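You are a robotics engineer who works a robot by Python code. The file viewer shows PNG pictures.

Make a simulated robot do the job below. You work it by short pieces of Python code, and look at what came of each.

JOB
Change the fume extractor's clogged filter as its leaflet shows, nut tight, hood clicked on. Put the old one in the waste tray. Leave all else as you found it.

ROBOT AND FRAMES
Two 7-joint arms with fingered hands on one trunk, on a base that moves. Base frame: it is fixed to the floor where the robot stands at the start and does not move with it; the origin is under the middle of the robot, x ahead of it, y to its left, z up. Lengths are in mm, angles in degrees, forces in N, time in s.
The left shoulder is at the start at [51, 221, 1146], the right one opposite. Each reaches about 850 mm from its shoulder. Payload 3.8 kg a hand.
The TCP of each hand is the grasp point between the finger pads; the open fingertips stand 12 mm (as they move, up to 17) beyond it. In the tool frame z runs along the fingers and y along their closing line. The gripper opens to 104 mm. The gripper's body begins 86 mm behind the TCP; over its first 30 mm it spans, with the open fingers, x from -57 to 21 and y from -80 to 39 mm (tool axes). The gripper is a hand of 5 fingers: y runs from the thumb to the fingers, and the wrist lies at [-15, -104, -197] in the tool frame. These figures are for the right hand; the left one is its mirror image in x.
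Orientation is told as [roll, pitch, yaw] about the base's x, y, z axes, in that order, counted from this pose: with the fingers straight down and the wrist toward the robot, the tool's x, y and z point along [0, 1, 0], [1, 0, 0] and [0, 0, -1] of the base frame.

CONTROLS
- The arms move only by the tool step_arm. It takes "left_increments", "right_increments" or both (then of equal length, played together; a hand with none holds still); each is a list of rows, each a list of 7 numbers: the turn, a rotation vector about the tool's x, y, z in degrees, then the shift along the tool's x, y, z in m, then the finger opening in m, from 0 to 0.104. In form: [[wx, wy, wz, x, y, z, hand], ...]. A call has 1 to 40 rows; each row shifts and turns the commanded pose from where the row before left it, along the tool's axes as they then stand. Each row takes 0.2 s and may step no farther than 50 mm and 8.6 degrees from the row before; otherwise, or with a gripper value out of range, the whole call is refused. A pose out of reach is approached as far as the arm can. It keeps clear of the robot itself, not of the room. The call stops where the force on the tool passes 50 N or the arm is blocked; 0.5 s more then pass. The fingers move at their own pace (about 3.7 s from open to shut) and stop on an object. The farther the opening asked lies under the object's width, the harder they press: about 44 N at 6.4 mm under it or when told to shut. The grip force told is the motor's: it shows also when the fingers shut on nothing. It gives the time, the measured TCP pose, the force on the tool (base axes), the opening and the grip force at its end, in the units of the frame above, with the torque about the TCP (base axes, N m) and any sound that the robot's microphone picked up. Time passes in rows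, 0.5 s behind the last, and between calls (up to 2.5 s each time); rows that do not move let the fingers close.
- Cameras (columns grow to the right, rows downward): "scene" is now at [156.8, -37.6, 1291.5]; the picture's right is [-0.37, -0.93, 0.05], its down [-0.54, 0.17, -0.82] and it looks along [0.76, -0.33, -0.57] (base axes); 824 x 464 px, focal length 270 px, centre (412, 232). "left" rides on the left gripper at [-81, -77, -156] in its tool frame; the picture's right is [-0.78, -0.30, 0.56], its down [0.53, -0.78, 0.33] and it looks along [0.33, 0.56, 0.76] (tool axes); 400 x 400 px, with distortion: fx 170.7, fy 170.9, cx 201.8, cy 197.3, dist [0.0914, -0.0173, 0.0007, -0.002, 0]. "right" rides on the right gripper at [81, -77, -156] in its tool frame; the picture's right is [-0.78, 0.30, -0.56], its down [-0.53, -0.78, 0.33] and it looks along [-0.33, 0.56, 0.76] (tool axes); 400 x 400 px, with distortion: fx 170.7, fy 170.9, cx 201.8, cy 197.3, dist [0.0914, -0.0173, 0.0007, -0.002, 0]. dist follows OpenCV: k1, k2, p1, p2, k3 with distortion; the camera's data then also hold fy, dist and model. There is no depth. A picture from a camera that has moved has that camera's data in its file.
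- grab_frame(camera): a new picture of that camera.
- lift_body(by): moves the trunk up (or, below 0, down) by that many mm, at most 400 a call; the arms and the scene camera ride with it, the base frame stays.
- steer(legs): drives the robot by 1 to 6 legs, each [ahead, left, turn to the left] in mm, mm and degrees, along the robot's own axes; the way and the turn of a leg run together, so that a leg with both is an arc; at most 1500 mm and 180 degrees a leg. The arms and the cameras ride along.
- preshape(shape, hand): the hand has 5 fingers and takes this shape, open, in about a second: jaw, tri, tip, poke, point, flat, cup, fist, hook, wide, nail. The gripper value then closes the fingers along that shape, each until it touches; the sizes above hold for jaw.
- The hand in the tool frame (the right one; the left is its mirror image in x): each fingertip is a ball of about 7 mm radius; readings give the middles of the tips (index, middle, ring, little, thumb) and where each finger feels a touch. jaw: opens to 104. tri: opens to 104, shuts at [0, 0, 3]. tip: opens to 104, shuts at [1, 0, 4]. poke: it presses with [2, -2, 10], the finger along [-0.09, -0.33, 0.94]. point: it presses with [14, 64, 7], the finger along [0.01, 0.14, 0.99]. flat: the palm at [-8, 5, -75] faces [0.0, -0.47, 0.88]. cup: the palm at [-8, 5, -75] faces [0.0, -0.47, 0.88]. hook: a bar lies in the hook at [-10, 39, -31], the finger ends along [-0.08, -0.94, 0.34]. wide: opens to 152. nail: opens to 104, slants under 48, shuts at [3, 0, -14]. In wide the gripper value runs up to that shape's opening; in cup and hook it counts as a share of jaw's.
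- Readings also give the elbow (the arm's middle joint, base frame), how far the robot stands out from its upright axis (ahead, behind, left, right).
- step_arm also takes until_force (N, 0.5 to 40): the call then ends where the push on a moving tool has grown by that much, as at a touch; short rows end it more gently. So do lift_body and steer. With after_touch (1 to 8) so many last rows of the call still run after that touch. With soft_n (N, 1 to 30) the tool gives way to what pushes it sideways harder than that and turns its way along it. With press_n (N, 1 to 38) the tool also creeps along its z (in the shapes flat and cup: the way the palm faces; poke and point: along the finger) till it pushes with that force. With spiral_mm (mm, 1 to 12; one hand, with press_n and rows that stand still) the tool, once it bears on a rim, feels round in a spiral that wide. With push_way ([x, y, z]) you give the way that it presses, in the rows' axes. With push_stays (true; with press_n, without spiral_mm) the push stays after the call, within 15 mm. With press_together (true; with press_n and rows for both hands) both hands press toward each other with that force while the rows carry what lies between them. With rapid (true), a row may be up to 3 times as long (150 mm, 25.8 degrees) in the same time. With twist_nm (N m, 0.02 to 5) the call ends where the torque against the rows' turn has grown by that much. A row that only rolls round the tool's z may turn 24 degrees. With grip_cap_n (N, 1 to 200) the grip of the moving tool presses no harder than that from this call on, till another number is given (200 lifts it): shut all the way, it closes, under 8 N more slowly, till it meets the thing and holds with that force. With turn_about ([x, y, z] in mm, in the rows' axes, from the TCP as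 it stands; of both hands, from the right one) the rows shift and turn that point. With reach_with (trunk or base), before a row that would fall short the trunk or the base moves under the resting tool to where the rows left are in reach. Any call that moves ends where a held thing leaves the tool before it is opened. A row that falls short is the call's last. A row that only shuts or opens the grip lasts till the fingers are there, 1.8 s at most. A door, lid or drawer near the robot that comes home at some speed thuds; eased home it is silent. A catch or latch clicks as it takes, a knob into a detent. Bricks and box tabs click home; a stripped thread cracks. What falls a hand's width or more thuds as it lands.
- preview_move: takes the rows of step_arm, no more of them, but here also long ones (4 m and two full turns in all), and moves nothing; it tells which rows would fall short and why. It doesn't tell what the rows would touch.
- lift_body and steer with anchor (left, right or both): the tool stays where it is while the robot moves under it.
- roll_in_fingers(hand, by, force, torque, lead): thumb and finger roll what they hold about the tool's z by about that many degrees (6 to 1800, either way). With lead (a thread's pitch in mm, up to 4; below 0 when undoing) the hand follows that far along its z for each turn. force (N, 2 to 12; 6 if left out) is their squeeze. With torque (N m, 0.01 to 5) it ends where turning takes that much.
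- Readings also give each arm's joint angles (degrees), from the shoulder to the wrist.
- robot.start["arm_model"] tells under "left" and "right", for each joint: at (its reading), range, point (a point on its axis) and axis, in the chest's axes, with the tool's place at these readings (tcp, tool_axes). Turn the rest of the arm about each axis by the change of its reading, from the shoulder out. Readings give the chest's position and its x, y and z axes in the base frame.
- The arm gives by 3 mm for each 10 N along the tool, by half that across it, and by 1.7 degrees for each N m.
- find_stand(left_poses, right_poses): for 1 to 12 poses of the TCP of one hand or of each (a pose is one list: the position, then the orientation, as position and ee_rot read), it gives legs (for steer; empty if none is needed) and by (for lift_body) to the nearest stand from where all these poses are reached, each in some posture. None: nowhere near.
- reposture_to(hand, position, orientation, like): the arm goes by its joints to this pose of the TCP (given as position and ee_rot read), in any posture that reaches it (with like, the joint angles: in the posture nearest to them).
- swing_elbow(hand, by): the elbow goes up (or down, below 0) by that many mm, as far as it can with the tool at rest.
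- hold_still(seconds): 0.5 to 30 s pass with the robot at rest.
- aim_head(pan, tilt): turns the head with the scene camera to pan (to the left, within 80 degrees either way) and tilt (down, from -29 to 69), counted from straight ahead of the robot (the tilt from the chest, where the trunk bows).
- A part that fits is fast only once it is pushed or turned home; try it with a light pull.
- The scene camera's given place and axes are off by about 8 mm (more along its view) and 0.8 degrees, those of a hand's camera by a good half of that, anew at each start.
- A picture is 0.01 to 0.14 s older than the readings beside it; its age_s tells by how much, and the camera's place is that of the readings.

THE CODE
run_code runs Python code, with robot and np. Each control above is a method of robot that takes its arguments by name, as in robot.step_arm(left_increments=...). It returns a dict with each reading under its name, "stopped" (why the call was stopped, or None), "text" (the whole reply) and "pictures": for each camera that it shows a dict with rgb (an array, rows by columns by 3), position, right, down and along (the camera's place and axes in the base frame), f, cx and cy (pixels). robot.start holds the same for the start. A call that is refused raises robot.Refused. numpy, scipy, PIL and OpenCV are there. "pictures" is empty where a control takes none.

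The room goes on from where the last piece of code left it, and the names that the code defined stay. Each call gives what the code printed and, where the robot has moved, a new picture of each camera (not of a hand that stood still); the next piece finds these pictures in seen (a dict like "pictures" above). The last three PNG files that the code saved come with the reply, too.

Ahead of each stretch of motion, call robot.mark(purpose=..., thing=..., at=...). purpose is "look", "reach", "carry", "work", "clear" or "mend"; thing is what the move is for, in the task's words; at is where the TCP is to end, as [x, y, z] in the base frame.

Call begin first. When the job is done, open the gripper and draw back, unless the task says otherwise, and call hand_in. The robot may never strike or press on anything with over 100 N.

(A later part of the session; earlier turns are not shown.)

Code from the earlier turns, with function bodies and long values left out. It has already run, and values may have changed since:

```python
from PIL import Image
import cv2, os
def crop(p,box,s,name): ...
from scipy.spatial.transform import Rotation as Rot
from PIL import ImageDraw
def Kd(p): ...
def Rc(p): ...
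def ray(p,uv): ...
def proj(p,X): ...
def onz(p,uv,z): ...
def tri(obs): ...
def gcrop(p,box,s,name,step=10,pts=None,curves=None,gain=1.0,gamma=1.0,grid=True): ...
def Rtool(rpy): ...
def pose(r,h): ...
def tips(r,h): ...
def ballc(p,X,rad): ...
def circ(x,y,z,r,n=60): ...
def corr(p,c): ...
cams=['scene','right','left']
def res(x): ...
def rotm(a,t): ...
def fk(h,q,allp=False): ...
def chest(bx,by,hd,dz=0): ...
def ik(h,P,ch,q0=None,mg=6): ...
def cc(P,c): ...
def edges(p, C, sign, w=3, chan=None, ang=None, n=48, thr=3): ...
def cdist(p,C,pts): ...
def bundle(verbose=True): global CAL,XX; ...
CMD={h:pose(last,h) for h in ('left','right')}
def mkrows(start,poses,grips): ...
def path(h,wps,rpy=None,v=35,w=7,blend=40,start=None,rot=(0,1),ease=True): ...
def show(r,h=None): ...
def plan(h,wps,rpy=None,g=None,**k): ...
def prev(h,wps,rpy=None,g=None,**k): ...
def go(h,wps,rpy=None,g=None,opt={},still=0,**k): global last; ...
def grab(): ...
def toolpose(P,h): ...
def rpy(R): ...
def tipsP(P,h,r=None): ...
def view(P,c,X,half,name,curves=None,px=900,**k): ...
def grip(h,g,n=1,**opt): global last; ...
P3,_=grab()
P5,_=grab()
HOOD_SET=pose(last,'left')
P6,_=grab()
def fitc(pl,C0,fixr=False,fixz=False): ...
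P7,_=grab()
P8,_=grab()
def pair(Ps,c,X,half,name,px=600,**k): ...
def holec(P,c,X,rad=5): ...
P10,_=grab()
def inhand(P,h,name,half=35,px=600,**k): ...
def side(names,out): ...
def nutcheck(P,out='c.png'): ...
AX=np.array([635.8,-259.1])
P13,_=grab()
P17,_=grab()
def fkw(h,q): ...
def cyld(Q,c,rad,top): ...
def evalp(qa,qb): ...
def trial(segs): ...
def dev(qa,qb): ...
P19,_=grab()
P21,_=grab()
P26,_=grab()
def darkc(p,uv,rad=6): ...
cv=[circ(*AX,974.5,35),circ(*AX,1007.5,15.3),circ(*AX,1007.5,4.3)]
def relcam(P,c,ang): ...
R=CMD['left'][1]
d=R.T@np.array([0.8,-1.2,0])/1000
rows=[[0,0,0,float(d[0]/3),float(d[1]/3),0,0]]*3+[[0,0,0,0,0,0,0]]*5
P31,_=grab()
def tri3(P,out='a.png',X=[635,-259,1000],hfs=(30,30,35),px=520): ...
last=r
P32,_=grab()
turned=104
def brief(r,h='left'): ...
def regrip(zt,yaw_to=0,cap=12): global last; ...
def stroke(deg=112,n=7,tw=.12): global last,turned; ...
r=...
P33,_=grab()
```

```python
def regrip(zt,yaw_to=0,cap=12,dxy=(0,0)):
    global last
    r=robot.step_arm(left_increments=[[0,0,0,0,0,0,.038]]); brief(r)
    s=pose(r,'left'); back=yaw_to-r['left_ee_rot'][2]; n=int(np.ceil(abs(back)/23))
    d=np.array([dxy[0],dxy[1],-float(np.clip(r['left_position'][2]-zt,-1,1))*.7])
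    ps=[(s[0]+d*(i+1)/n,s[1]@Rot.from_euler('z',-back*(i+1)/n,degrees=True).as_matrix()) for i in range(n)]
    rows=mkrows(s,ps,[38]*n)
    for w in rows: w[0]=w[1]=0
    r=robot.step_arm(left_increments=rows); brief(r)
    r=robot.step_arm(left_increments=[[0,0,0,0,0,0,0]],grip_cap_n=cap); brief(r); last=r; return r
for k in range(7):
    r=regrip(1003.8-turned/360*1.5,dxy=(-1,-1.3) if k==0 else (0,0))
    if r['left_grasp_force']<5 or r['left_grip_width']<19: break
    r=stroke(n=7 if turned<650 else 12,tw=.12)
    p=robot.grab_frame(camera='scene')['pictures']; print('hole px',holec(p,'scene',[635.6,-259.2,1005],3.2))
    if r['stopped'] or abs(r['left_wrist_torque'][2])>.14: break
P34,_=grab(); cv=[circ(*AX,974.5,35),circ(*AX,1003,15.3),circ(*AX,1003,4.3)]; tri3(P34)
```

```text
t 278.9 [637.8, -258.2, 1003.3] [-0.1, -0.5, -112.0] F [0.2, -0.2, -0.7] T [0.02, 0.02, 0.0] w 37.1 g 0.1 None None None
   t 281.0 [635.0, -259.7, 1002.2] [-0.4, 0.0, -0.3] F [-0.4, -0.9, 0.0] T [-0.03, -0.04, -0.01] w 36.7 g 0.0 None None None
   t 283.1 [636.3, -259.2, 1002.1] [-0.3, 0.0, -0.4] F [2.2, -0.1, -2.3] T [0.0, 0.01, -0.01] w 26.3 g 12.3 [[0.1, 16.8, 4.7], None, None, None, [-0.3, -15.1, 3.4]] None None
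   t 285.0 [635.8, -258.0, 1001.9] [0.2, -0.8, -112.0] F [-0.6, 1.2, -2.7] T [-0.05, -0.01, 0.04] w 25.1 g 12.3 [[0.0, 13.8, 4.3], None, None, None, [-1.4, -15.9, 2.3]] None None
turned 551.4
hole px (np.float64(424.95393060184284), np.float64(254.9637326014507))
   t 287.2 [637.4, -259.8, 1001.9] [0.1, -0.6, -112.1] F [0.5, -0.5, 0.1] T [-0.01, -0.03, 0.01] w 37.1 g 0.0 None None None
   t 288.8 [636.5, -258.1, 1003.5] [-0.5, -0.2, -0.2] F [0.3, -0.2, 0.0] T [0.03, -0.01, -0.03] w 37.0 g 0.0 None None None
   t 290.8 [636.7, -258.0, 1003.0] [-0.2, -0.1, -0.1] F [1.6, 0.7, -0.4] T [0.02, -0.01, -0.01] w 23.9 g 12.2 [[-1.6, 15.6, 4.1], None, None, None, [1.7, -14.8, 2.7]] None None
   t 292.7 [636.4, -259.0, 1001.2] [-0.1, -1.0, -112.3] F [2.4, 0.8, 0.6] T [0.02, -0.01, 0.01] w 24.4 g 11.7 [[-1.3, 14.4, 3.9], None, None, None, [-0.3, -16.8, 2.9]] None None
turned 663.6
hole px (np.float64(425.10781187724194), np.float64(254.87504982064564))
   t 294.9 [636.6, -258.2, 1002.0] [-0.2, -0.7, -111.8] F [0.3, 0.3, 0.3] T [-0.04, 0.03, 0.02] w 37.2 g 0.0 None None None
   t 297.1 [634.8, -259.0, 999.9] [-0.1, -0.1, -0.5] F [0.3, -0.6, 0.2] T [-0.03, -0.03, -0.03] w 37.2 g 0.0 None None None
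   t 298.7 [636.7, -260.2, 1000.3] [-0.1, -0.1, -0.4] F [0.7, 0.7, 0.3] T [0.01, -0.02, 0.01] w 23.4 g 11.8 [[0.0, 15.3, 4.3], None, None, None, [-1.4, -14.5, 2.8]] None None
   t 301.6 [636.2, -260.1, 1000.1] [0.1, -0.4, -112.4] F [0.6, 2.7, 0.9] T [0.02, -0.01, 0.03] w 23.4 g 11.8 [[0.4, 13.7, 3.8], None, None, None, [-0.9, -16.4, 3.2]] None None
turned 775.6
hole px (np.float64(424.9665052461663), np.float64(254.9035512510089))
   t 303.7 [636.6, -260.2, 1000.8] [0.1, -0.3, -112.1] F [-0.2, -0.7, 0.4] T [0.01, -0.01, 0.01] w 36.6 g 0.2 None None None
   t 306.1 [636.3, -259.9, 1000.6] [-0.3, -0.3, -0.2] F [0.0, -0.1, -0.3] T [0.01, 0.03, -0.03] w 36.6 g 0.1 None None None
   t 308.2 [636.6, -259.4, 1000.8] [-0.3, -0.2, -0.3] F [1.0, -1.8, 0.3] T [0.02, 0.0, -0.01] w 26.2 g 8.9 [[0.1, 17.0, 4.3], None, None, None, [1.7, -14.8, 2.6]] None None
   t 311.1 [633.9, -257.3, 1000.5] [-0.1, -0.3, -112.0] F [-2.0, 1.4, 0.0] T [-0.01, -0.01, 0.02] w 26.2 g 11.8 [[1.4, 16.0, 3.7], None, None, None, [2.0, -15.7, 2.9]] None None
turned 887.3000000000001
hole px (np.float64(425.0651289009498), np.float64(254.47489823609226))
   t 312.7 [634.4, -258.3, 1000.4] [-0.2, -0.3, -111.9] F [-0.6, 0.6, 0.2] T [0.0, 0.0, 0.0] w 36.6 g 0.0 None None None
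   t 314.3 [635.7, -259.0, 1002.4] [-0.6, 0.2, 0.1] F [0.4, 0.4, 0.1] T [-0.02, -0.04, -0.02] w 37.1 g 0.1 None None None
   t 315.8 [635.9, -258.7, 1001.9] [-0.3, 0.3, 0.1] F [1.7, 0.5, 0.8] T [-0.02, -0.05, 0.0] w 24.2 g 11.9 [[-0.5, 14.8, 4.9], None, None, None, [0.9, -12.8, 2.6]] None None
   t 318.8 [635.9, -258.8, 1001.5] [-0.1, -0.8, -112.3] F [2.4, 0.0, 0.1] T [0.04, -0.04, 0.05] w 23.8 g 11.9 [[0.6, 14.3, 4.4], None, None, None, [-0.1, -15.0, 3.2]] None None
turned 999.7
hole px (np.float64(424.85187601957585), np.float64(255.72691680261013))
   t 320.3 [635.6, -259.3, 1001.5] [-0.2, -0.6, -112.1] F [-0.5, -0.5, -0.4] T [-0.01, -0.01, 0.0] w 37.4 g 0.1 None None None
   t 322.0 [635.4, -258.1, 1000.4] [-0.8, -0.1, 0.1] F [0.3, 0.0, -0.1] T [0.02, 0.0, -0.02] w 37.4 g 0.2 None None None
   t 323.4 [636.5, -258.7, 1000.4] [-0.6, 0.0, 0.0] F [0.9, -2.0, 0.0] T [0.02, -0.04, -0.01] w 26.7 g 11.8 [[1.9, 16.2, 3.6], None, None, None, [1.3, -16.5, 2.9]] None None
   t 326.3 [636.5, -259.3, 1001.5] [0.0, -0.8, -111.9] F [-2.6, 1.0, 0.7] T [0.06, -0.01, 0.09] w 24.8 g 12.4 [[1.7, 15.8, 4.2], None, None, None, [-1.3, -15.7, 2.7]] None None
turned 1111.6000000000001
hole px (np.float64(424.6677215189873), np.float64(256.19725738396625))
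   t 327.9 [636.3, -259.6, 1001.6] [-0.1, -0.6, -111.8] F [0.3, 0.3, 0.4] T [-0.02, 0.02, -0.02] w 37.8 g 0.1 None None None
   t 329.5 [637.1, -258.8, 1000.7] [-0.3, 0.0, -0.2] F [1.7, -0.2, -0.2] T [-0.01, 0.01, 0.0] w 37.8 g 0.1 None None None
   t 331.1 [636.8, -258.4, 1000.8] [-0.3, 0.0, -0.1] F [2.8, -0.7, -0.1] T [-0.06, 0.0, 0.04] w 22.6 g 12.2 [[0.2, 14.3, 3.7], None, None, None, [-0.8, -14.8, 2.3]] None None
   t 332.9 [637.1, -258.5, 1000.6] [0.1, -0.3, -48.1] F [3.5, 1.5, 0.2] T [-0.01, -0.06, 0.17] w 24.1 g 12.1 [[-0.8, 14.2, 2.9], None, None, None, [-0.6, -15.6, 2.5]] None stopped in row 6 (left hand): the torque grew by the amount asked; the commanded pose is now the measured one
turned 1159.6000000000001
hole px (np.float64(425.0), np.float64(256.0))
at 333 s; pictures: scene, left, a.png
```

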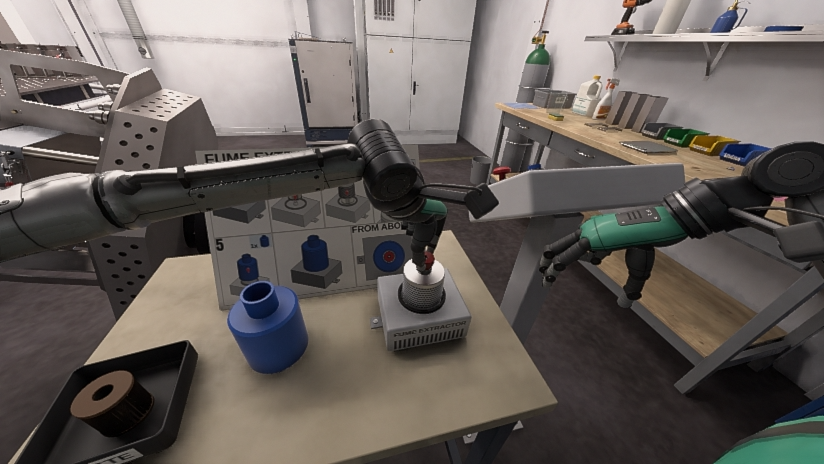

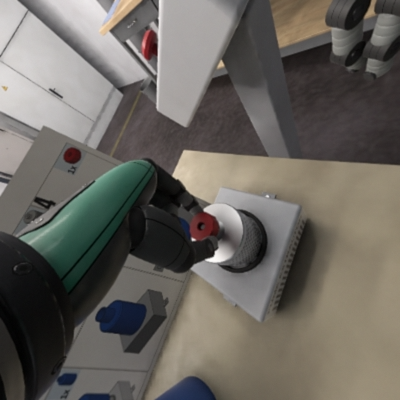

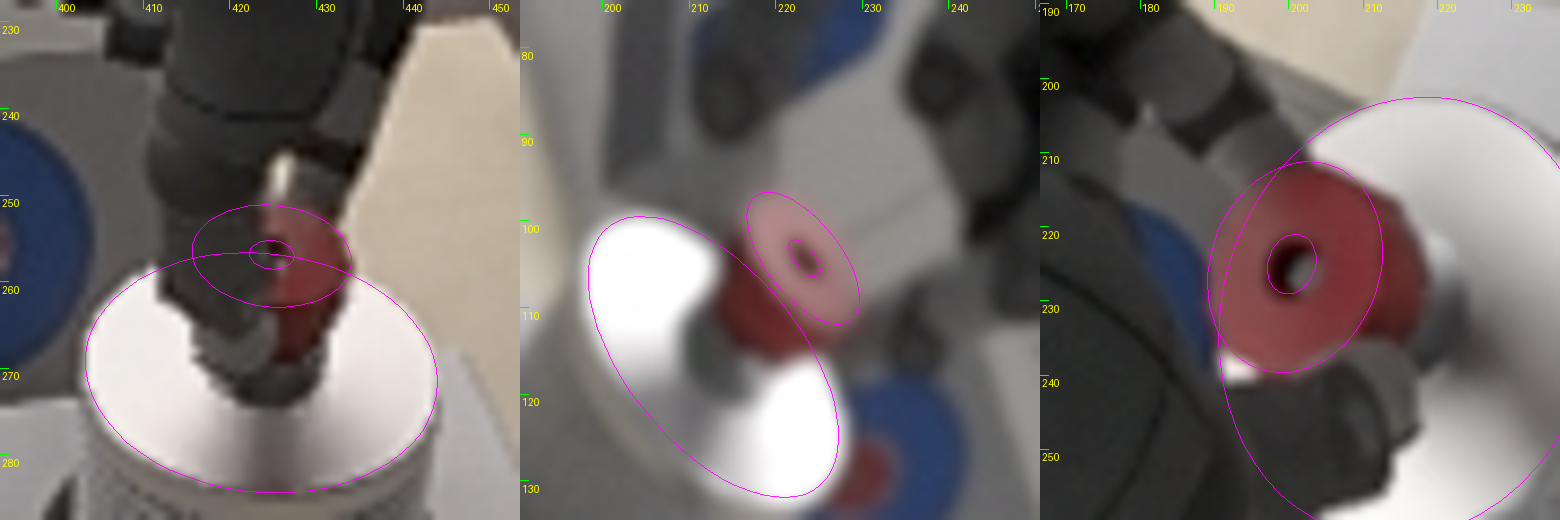

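```python
r=robot.step_arm(left_increments=[[0,0,0,0,0,0,0]]*2+[[0,0,2.5,0,0,0,0]]*14,twist_nm=0.15,grip_cap_n=20); last=r; show(r,'left')
P35,_=grab()
for P,n in ((P7,1),(P34,2),(P35,3)): inhand(P,'left','/tmp/%d.bmp'%n,half=28,px=520,gamma=.7)
side(['/tmp/1.bmp','/tmp/2.bmp','/tmp/3.bmp'],'a.png')
```

```text
t: 337.4
left_position: [637.3, -257.3, 1000.6]
left_ee_rot: [0.1, -0.4, -64.4]
left_wrist_force: [1.2, -0.6, -0.6]
left_wrist_torque: [0.06, -0.03, 0.29]
left_grip_width: 20.3
left_grasp_force: 20.1
left_shape: tip
left_fingertips: [[-0.2, 19.0, 4.5], [7.7, -3.6, -58.2], [24.8, -4.0, -66.4], [36.6, -5.2, -71.0], [-3.0, -19.5, 3.0]]
left_touch: [[-1.5, 15.2, 3.7], -, -, -, [-1.6, -14.9, 3.1]]
left_joint angles: [101.9, 4.3, -85.9, 82.0, 83.3, -58.6, 15.9]
left_elbow: [509.0, 157.5, 1167.8]
left joints allow a turn about the tool's z of: [70.0, -90.0]
stopped in row 10 (left hand): the torque grew by the amount asked; the commanded pose is now the measured one
stopped: stopped in row 10 (left hand): the torque grew by the amount asked; the commanded pose is now the measured one
at 337 s; pictures: scene, left, a.png
```

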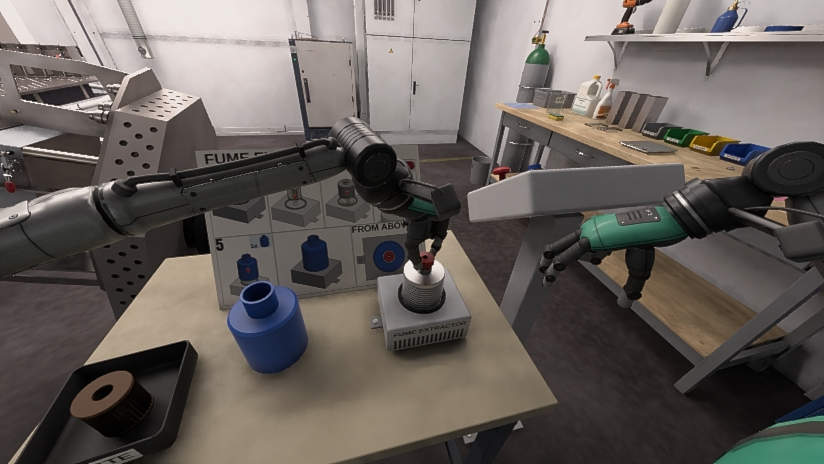

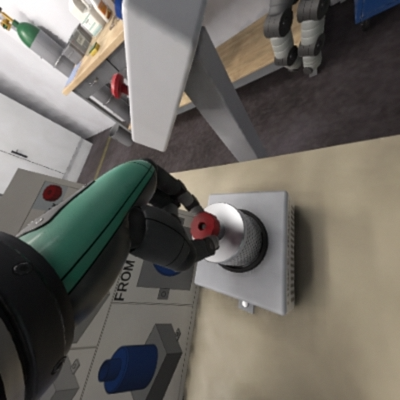

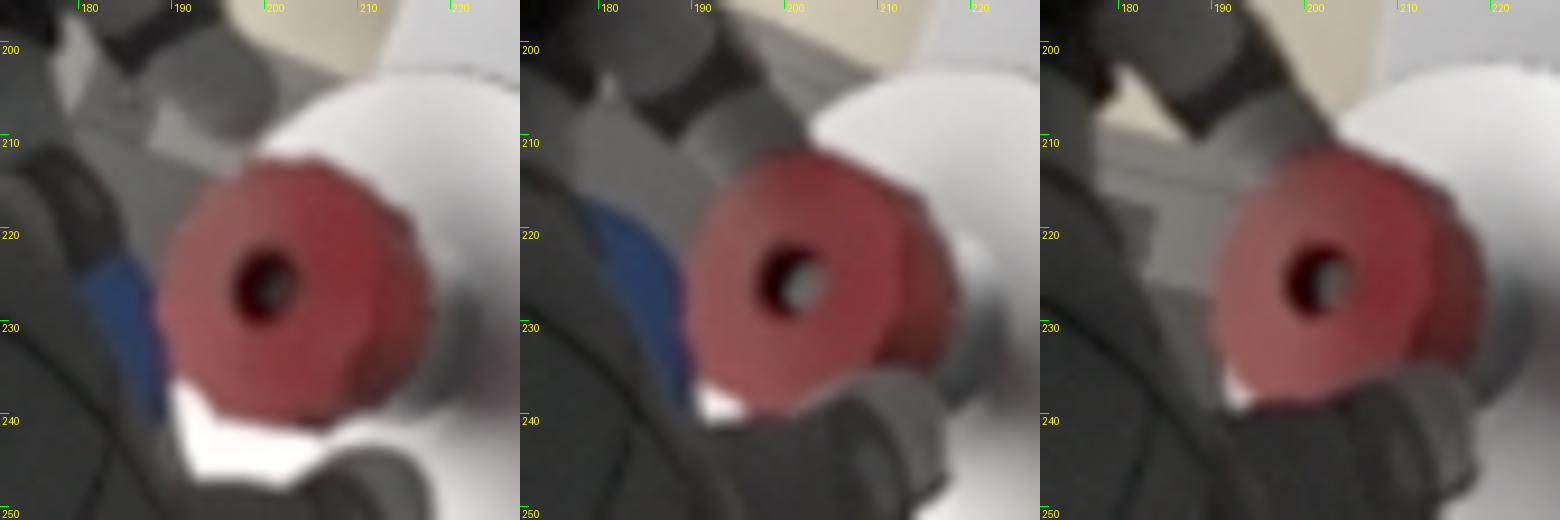

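```python
def topview(P,c,z=1003,half=24,s=11,cen=None):
    p=cc(P,c); 
    if cen is None: cen=onz(p,holec(P,c,[635.6,-259.2,z],6 if c=='left' else 3.5),z)
    g=np.arange(-half,half,1/s); A,B=np.meshgrid(g,g)
    uv=proj(p,np.c_[cen[0]-B.ravel(),cen[1]-A.ravel(),np.full(A.size,z)]).astype(np.float32)
    im=cv2.remap(p['rgb'],uv[:,0].reshape(A.shape),uv[:,1].reshape(A.shape),cv2.INTER_CUBIC)
    im=Image.fromarray((255*(im/255.)**.7).astype(np.uint8)); d=ImageDraw.Draw(im); c0=half*s
    for a in range(0,360,30):
        d.line([(c0+21*s*np.sin(np.radians(a)),c0-21*s*np.cos(np.radians(a))),(c0+23*s*np.sin(np.radians(a)),c0-23*s*np.cos(np.radians(a)))],fill=(0,200,0))
    return im
for i,P in enumerate((P7,P34,P35)): topview(P,'left').save('/tmp/%d.bmp'%i)
side(['/tmp/%d.bmp'%i for i in range(3)],'a.png')
for i,(P,c) in enumerate(((P6,'left'),(P8,'left'),(P19,'left'))): topview(P,c,z=1003 if i<2 else 1126,cen=None if i<2 else onz(cc(P,c),(201.1,224.8),1126)).save('/tmp/%d.bmp'%i)
side(['/tmp/%d.bmp'%i for i in range(3)],'b.png')
```

```text
at 337 s; pictures: a.png, b.png
```

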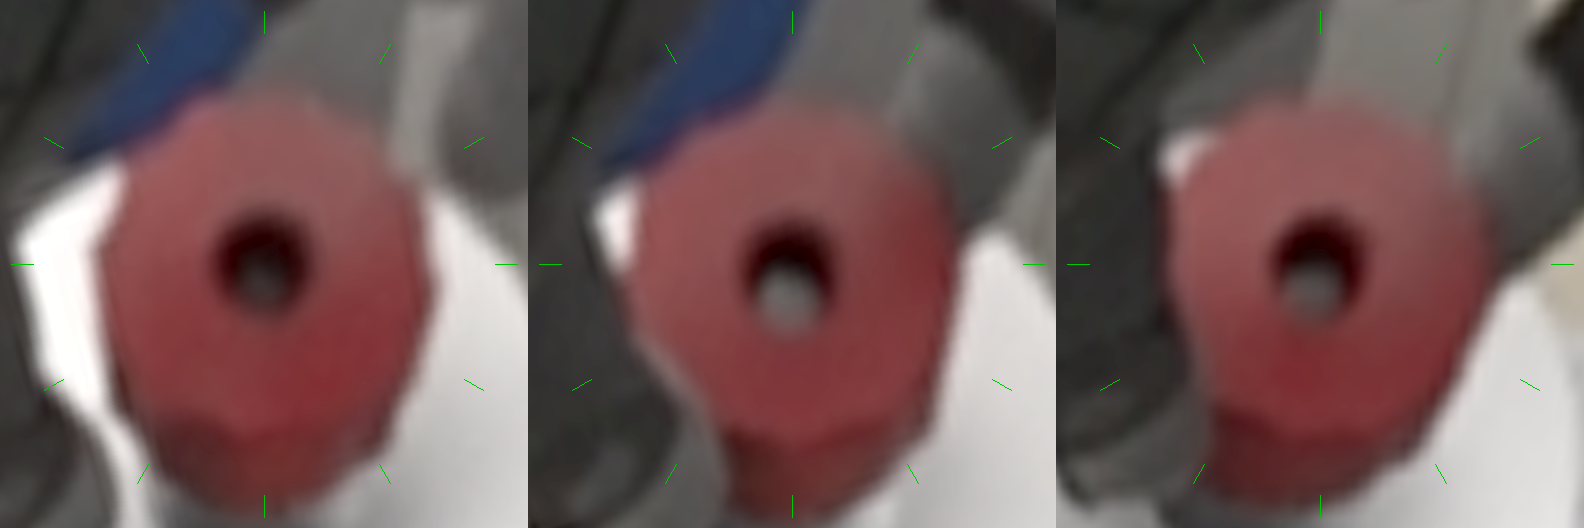

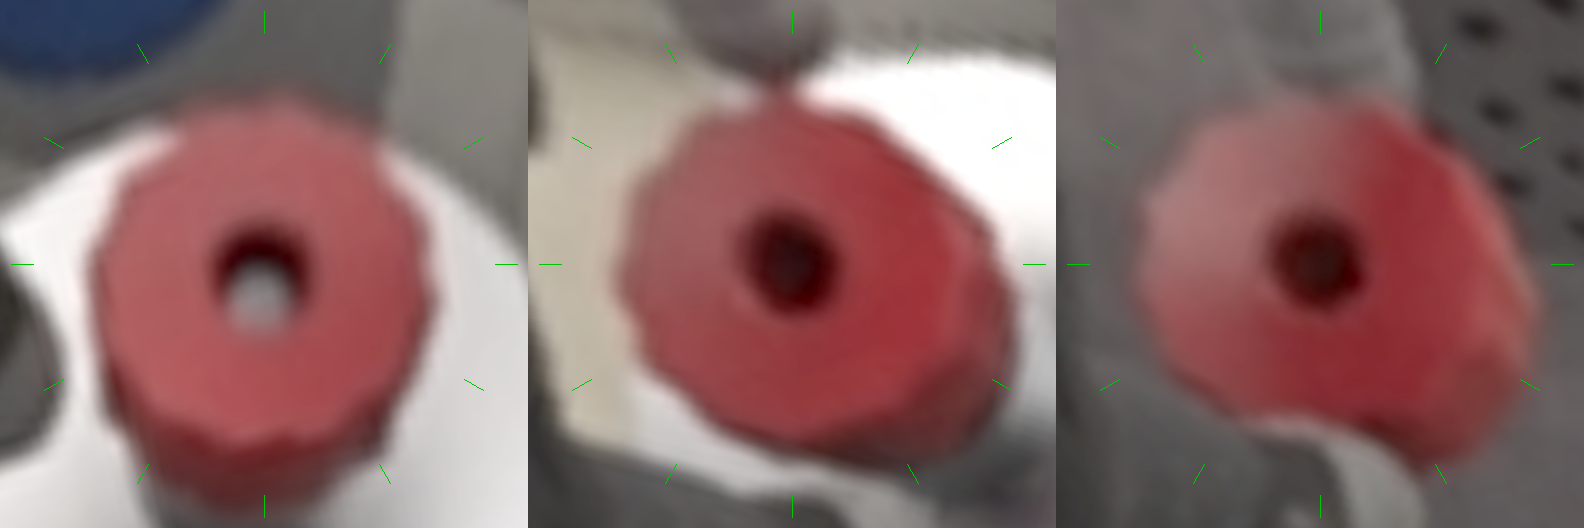

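```python
r=robot.step_arm(left_increments=[[0,0,2,0,0,0,0]]*8,twist_nm=0.09,grip_cap_n=22); last=r; show(r,'left')
P36,_=grab()
for i,P in enumerate((P34,P35,P36)): topview(P,'left').save('/tmp/%d.bmp'%i)
side(['/tmp/%d.bmp'%i for i in range(3)],'a.png')
C0=(655,-4,988.5,18)
pl=[(cc(P,c),edges(cc(P,c),C0,+1,w=3)) for P,c in ((P10,'scene'),(P13,'right'),(P17,'right'),(P21,'scene'),(P21,'right'),(P26,'scene'),(P26,'right'))]
print('hood neck',fitc(pl,C0),HOOD_SET[0])
```

```text
t: 339.2
left_position: [637.4, -257.7, 1000.0]
left_ee_rot: [0.3, -0.3, -71.1]
left_wrist_force: [-0.4, 0.3, 0.0]
left_wrist_torque: [0.04, -0.02, 0.33]
left_grip_width: 20.7
left_grasp_force: 22.1
left_shape: tip
left_fingertips: [[0.1, 18.9, 4.0], [7.7, -3.6, -58.2], [24.8, -4.0, -66.4], [36.6, -5.2, -71.0], [-3.4, -21.6, 3.2]]
left_touch: [[-0.9, 14.8, 3.6], -, -, -, [-1.0, -16.5, 2.9]]
left_joint angles: [100.0, 3.7, -83.9, 79.2, 87.3, -59.3, 5.2]
left_elbow: [508.5, 154.0, 1160.5]
left joints allow a turn about the tool's z of: [60.0, -100.0]
stopped in row 5 (left hand): the torque grew by the amount asked; the commanded pose is now the measured one
stopped: stopped in row 5 (left hand): the torque grew by the amount asked; the commanded pose is now the measured one

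hood neck (array([655.92,  -2.76, 987.97,  18.19]), np.float64(0.6138986124504106)) [654.9  -3.4 971.5]
at 339 s; pictures: scene, left, a.png
```

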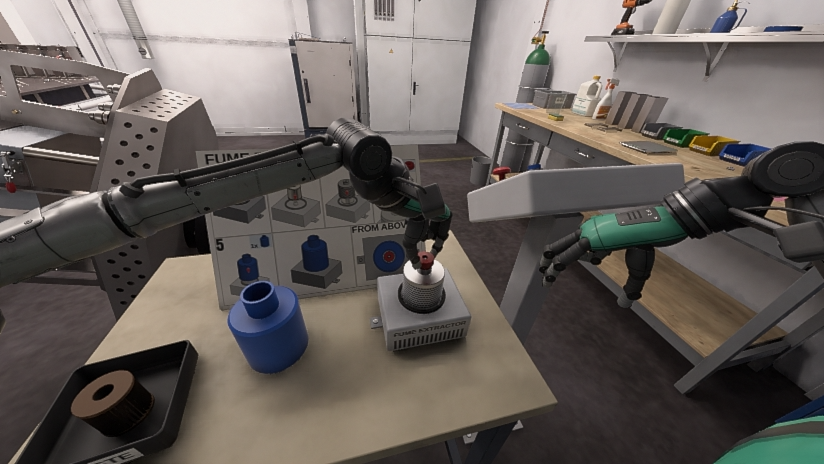

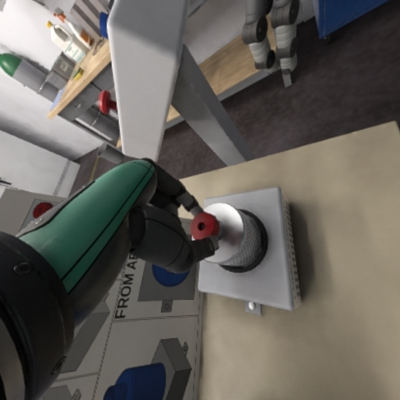

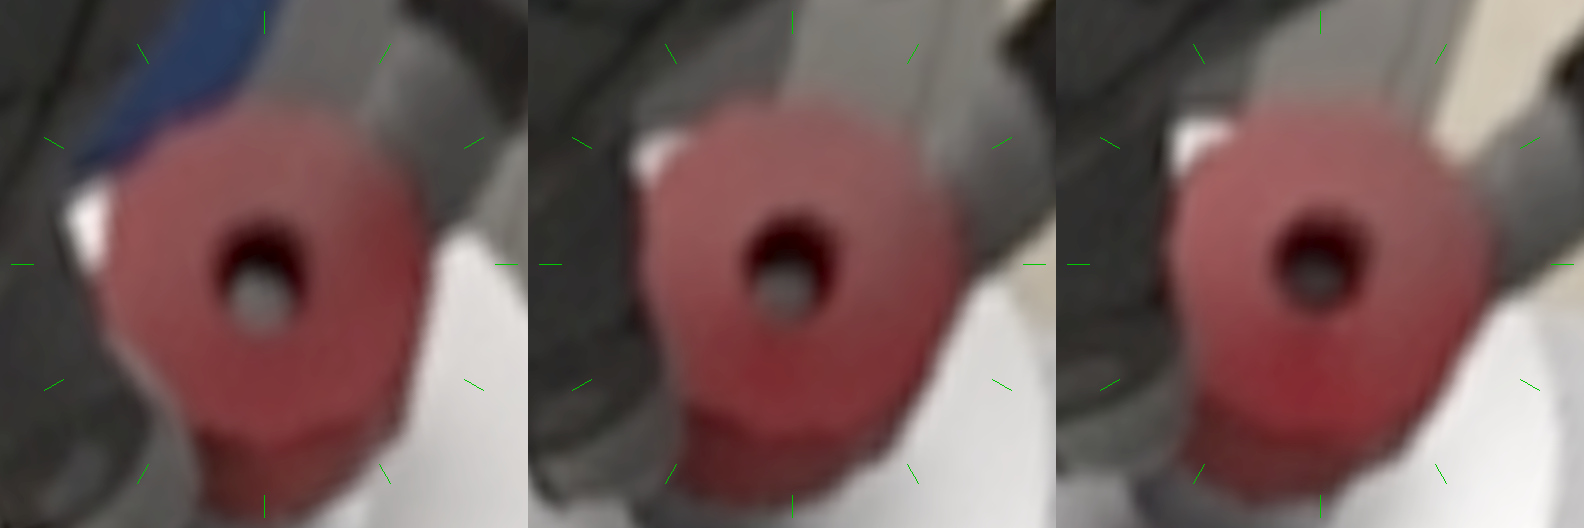

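```python
robot.mark(purpose="clear",thing="nut",at=[640,-225,1048])
r=grip('left',48,1)
Pq,_=grab(); p=(np.array(r['left_position'])+toolpose(Pq,'left')[0]+toolpose(P36,'left')[0])/3; print(p)
CMD['left']=(p,pose(r,'left')[1])
r=go('left',[p+[0,0,42],[640,-225,1048]],[0,0,-62],g=66,v=22,blend=20,rot=(.4,1))
robot.mark(purpose="reach",thing="hood",at=[655,-3,971])
r=robot.preshape(shape='tri',hand='left'); last=r
P37,_=grab()
wps=[[655.2,-3.4,1048],[655.2,-3.4,971.5]]
ps,rows=plan('left',wps,[0,0,-35],g=68,v=24,blend=30,rot=(0,.75))
t=robot.preview_move(left_increments=rows)['text']; print(t)
if t.startswith('every row'): r=go('left',wps,[0,0,-35],g=68,v=24,blend=30,rot=(0,.75))
P38,_=grab(); print(toolpose(P38,'left')[0],rpy(toolpose(P38,'left')[1]))
for P,n in ((P3,1),(P5,2),(P38,3)): inhand(P,'left','/tmp/%d.bmp'%n,half=75,px=520,gamma=.7)
side(['/tmp/1.bmp','/tmp/2.bmp','/tmp/3.bmp'],'a.png')
pair([P5,P38],'scene',[635,-259,975],35,'b.png',px=700,step=10)
```

```text
t: 340.8
left_position: [637.7, -257.6, 999.7]
left_ee_rot: [0.1, -0.3, -71.7]
left_wrist_force: [-0.2, -0.7, -0.2]
left_mean force: [-0.04, -0.11, 0.13]
left_wrist_torque: [-0.02, -0.06, -0.01]
left_grip_width: 48.5
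left_grasp_force: 0.1
left_shape: tip
left_fingertips: [[-0.2, 32.7, 4.2], [8.8, -4.5, -47.7], [24.6, -8.0, -56.9], [36.0, -9.2, -62.5], [0.3, -32.1, 2.9]]
left_joint angles: [99.9, 3.7, -83.8, 79.0, 87.7, -59.4, 4.3]
left_elbow: [508.5, 154.0, 1160.5]
left joints allow a turn about the tool's z of: [60.0, -100.0]
stopped: None

[ 637.44 -258.25 1000.23]
t: 342.3
left_position: [640.7, -225.2, 1047.3]
left_ee_rot: [0.1, -0.2, -62.1]
left_wrist_force: [-0.1, -0.9, 0.5]
left_wrist_torque: [-0.02, 0.04, -0.01]
left_grip_width: 62.8
left_grasp_force: 0.0
left_shape: tip
left_fingertips: [[-0.5, 40.2, 3.9], [9.6, -4.3, -46.5], [24.9, -6.9, -55.3], [36.0, -9.2, -62.5], [0.2, -41.2, 3.1]]
left_joint angles: [105.7, 9.5, -82.5, 85.8, 86.7, -63.2, 16.7]
left_elbow: [503.1, 183.8, 1191.6]
left joints allow a turn about the tool's z of: [70.0, -110.0]
stopped: None

every row is in reach
left fingertips at the last pose, as now bent (base frame): [[698.0, -43.0, 967.0], [709.0, -30.0, 967.0], [665.0, 21.0, 1027.0], [670.0, 31.0, 1033.0], [608.0, 30.0, 970.0]]
t: 346.6
left_position: [655.7, -3.6, 971.8]
left_ee_rot: [0.0, 0.1, -35.3]
left_wrist_force: [0.2, 0.1, 0.4]
left_wrist_torque: [-0.03, 0.0, -0.03]
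left_grip_width: 69.4
left_grasp_force: 0.0
left_shape: tri
left_fingertips: [[-8.4, 41.1, 3.9], [9.0, 41.2, 3.8], [24.8, -7.1, -54.8], [36.0, -9.2, -62.5], [0.2, -41.2, 3.0]]
left_joint angles: [100.0, 48.2, -88.3, 116.4, 70.8, -61.7, 38.1]
left_elbow: [430.5, 365.8, 1159.2]
left joints allow a turn about the tool's z of: [190.0, -150.0]
stopped: None

[655.57  -4.74 972.76] [ -0.24   0.03 -35.32]
at 347 s; pictures: scene, left, a.png, b.png
```

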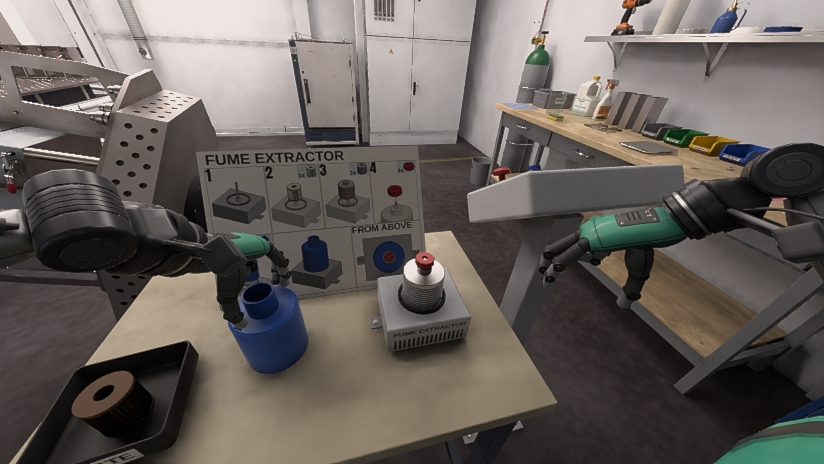

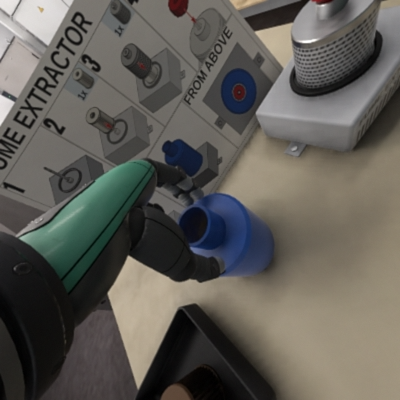

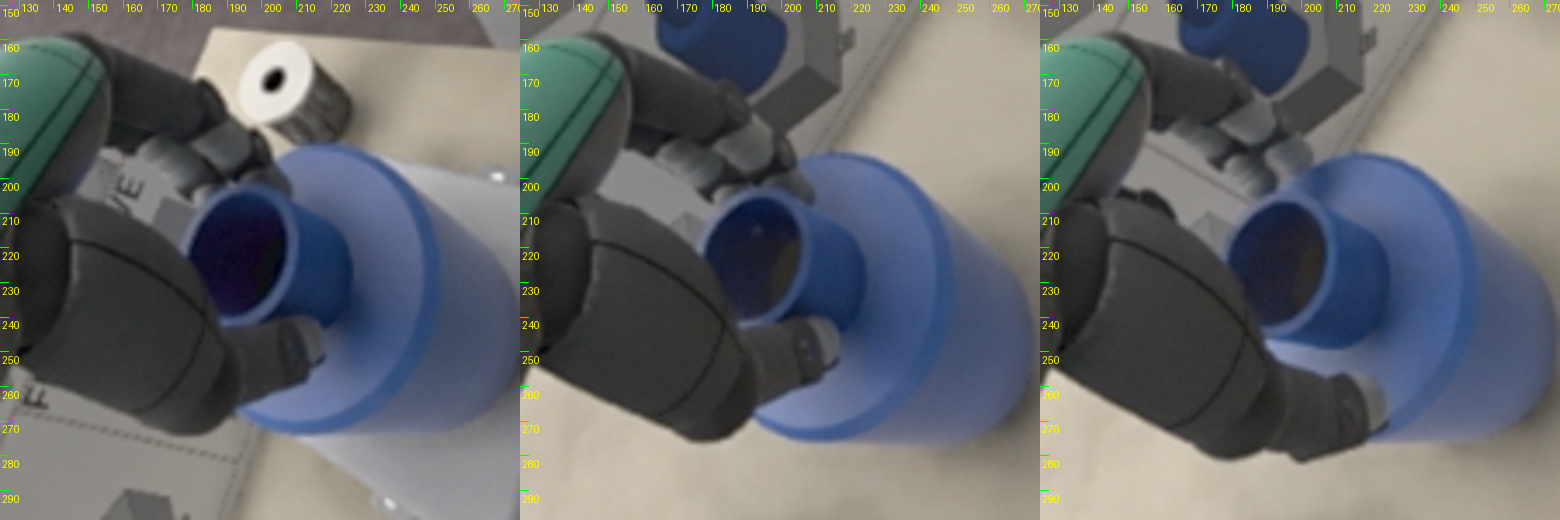

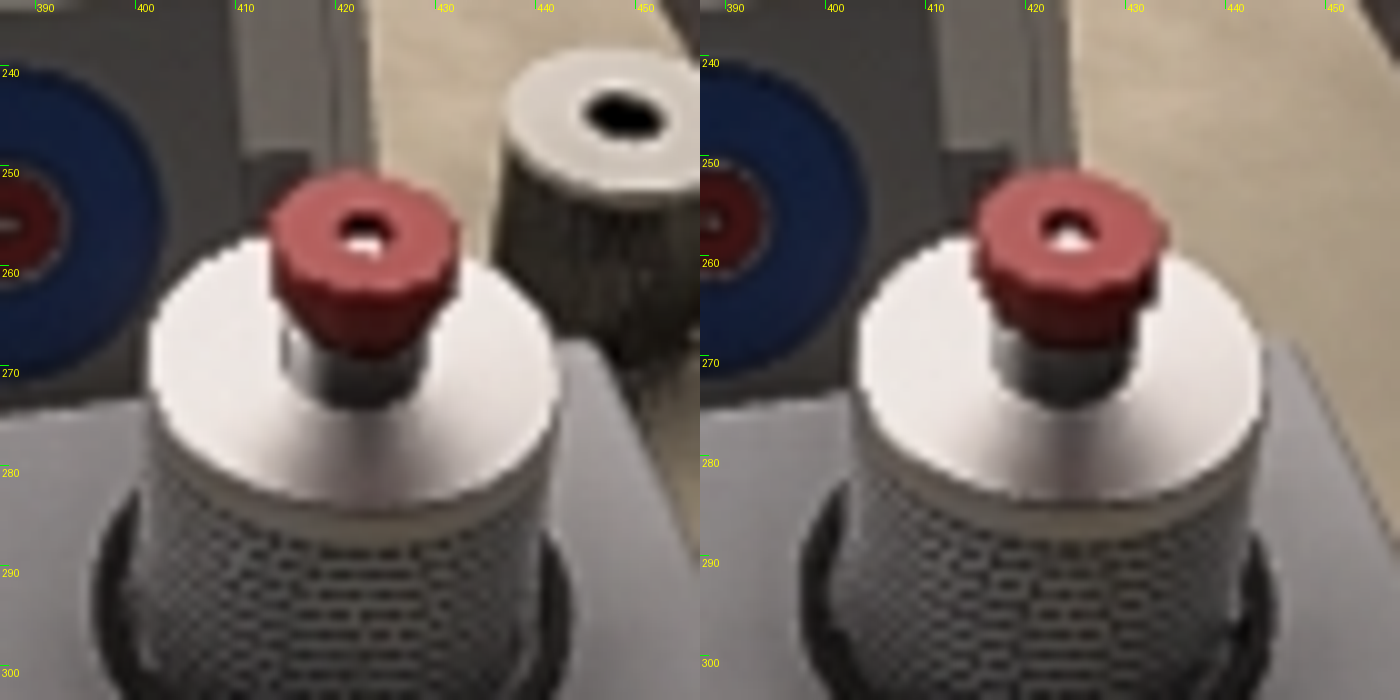

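```python
r=grip('left',0,2,grip_cap_n=36)
P39,_=grab()
if 22<r['left_grip_width']<40 and r['left_grasp_force']>15:
    wps=[[655.2,-3.4,1160],[*AX,1168],[*AX,1108]]
    ps,rows=plan('left',wps,[0,0,-50],v=26,blend=70,rot=(.2,.85))
    t=robot.preview_move(left_increments=rows)['text']; print(t)
    print([(round(np.linalg.norm(p[:2]-AX)),round(p[2]-121)) for p,R in ps[-9:]])
    if t.startswith('every row'):
        robot.mark(purpose="carry",thing="hood",at=[636,-259,1032])
        r=go('left',wps,[0,0,-50],v=26,blend=70,rot=(.2,.85))
P40,_=grab(); p,R=toolpose(P40,'left'); print(p,rpy(R))
zt=p[2]+16
cv=[circ(*AX,zt,18),circ(*AX,zt-42,48),circ(*AX,zt-137,48),circ(*AX,911,43)]
for c,n,hf in zip(cams,'abc',(75,60,70)): view(P40,c,[635,-259,1020],hf,n+'.png',curves=cv,gamma=.75,step=10,px=800)
```

```text
t: 349.0
left_position: [655.7, -3.6, 971.8]
left_ee_rot: [0.0, 0.1, -35.3]
left_wrist_force: [0.1, -0.2, 0.5]
left_mean force: [0.02, -0.08, 0.07]
left_wrist_torque: [-0.06, -0.02, -0.05]
left_grip_width: 31.7
left_grasp_force: 24.9
left_shape: tri
left_fingertips: [[-8.4, 22.1, 4.3], [9.2, 24.9, 2.8], [24.6, -6.8, -62.2], [36.1, -7.9, -67.9], [-0.1, -27.6, 2.3]]
left_touch: [[-7.3, 19.2, 4.2], [8.3, 21.4, 2.9], -, -, [-0.6, -21.8, 2.8]]
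left_joint angles: [100.0, 48.2, -88.4, 116.5, 70.7, -61.7, 38.2]
left_elbow: [430.5, 365.8, 1159.2]
left joints allow a turn about the tool's z of: [190.0, -150.0]
stopped: None

every row is in reach
left fingertips at the last pose, as now bent (base frame): [[644.0, -282.0, 1103.0], [659.0, -273.0, 1104.0], [650.0, -239.0, 1169.0], [659.0, -230.0, 1175.0], [619.0, -239.0, 1104.0]]
[(126, 1043), (101, 1044), (75, 1045), (50, 1045), (24, 1046), (3, 1034), (0, 1009), (0, 993), (0, 987)]
t: 353.5
left_position: [636.9, -259.6, 1106.1]
left_ee_rot: [0.2, -0.2, -50.1]
left_wrist_force: [0.9, 0.4, -0.5]
left_wrist_torque: [-0.04, -0.01, -0.02]
left_grip_width: 28.3
left_grasp_force: 36.5
left_shape: tri
left_fingertips: [[-9.7, 22.2, 4.3], [7.1, 23.2, 4.3], [24.9, -4.0, -65.8], [37.7, -4.4, -71.6], [-1.8, -27.1, 3.1]]
left_touch: [[-8.1, 18.5, 3.6], [5.7, 20.1, 3.6], -, -, [-2.4, -21.9, 2.5]]
left_joint angles: [115.3, 1.1, -82.6, 77.9, 86.9, -68.5, 31.0]
left_elbow: [492.6, 139.4, 1234.2]
left joints allow a turn about the tool's z of: [70.0, -70.0]
stopped: None

[ 636.82 -258.84 1108.36] [ -0.01  -0.17 -50.18]
at 354 s; pictures: scene, left, a.png, b.png, c.png
```

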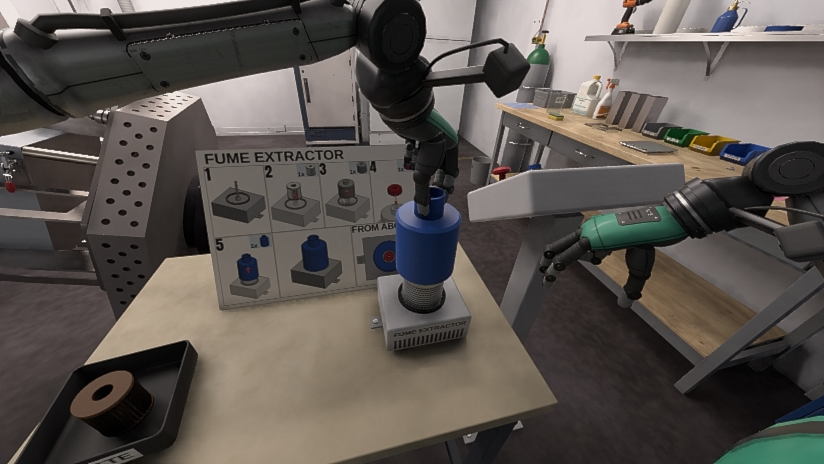

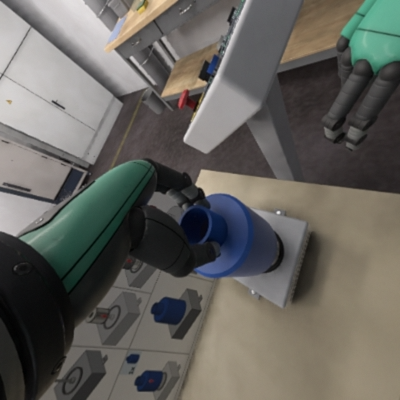

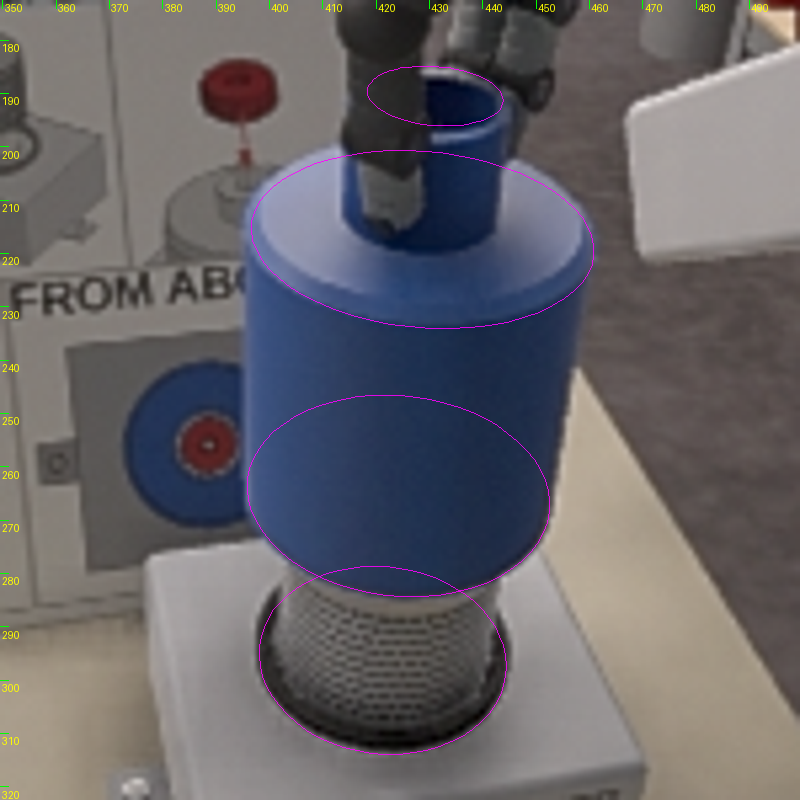

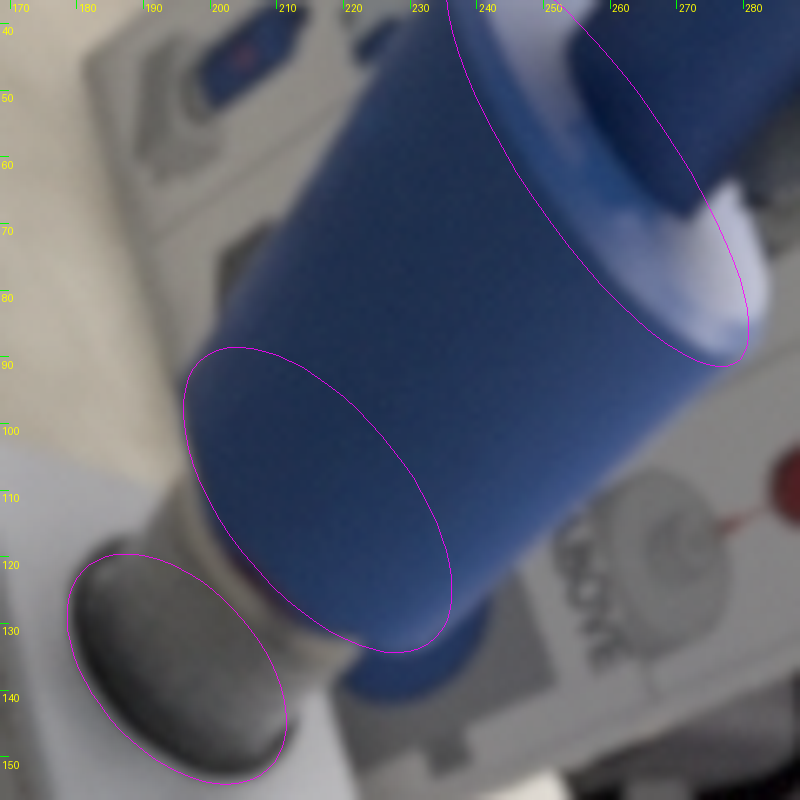

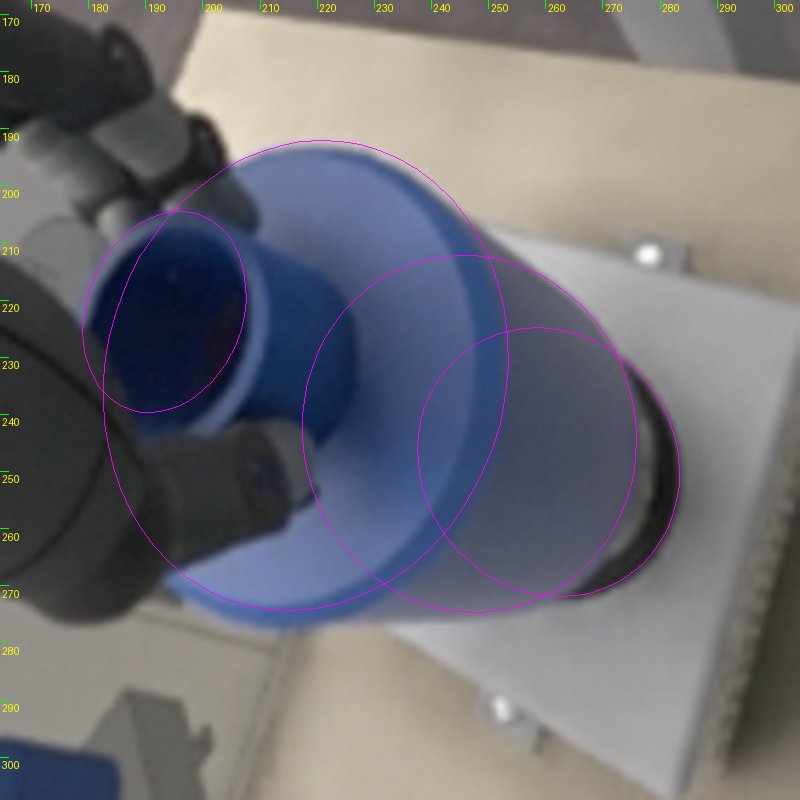

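```python
T=AX+np.array([0.2,-0.5])
ps=path('left',[[*T,1048]],v=5,ease=False); ps+=path('left',[[*T,1028]],v=2,start=ps[-1],ease=False)
r=robot.step_arm(left_increments=mkrows(CMD['left'],ps,[0]*len(ps)),until_force=6); last=r; show(r,'left')
CMD['left']=pose(r,'left') if r['stopped'] else ps[-1]
P41,_=grab(); p,R=toolpose(P41,'left'); print(p,rpy(R))
cv=[circ(*AX,1048,18),circ(*AX,1006,48),circ(*AX,911,48)]
pair([P3,P41],'scene',[635,-259,975],60,'a.png',curves=cv,gamma=.75,px=700)
view(P41,'right',[635,-259,975],55,'b.png',curves=cv,gamma=.75,px=700)
pair([P3,P41],'left',[635,-259,985],60,'c.png',curves=cv,gamma=.75,px=700)
```

```text
t: 359.0
left_position: [635.6, -259.2, 1031.7]
left_ee_rot: [0.1, 0.1, -50.5]
left_wrist_force: [-0.3, -3.7, -0.9]
left_wrist_torque: [0.0, 0.07, -0.14]
left_grip_width: 27.5
left_grasp_force: 35.9
left_shape: tri
left_fingertips: [[-9.7, 22.2, 4.3], [8.2, 23.4, 3.3], [24.9, -4.0, -65.8], [37.7, -4.4, -71.6], [0.2, -26.8, 2.1]]
left_touch: [[-7.1, 18.8, 4.3], [6.6, 21.3, 2.6], -, -, [-0.2, -22.9, 2.8]]
left_joint angles: [109.1, 2.8, -88.1, 83.7, 80.1, -62.3, 35.4]
left_elbow: [500.4, 148.7, 1202.1]
left joints allow a turn about the tool's z of: [80.0, -80.0]
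heard: snap
stopped in row 24 (left hand): the force on the tool changed by as much as was asked; the commanded pose now lies on the row's line, as far along as the tool got
stopped: stopped in row 24 (left hand): the force on the tool changed by as much as was asked; the commanded pose now lies on the row's line, as far along as the tool got

[ 634.77 -262.04 1033.34] [ -0.06  -0.06 -50.56]
at 359 s; pictures: scene, left, a.png, b.png, c.png
```

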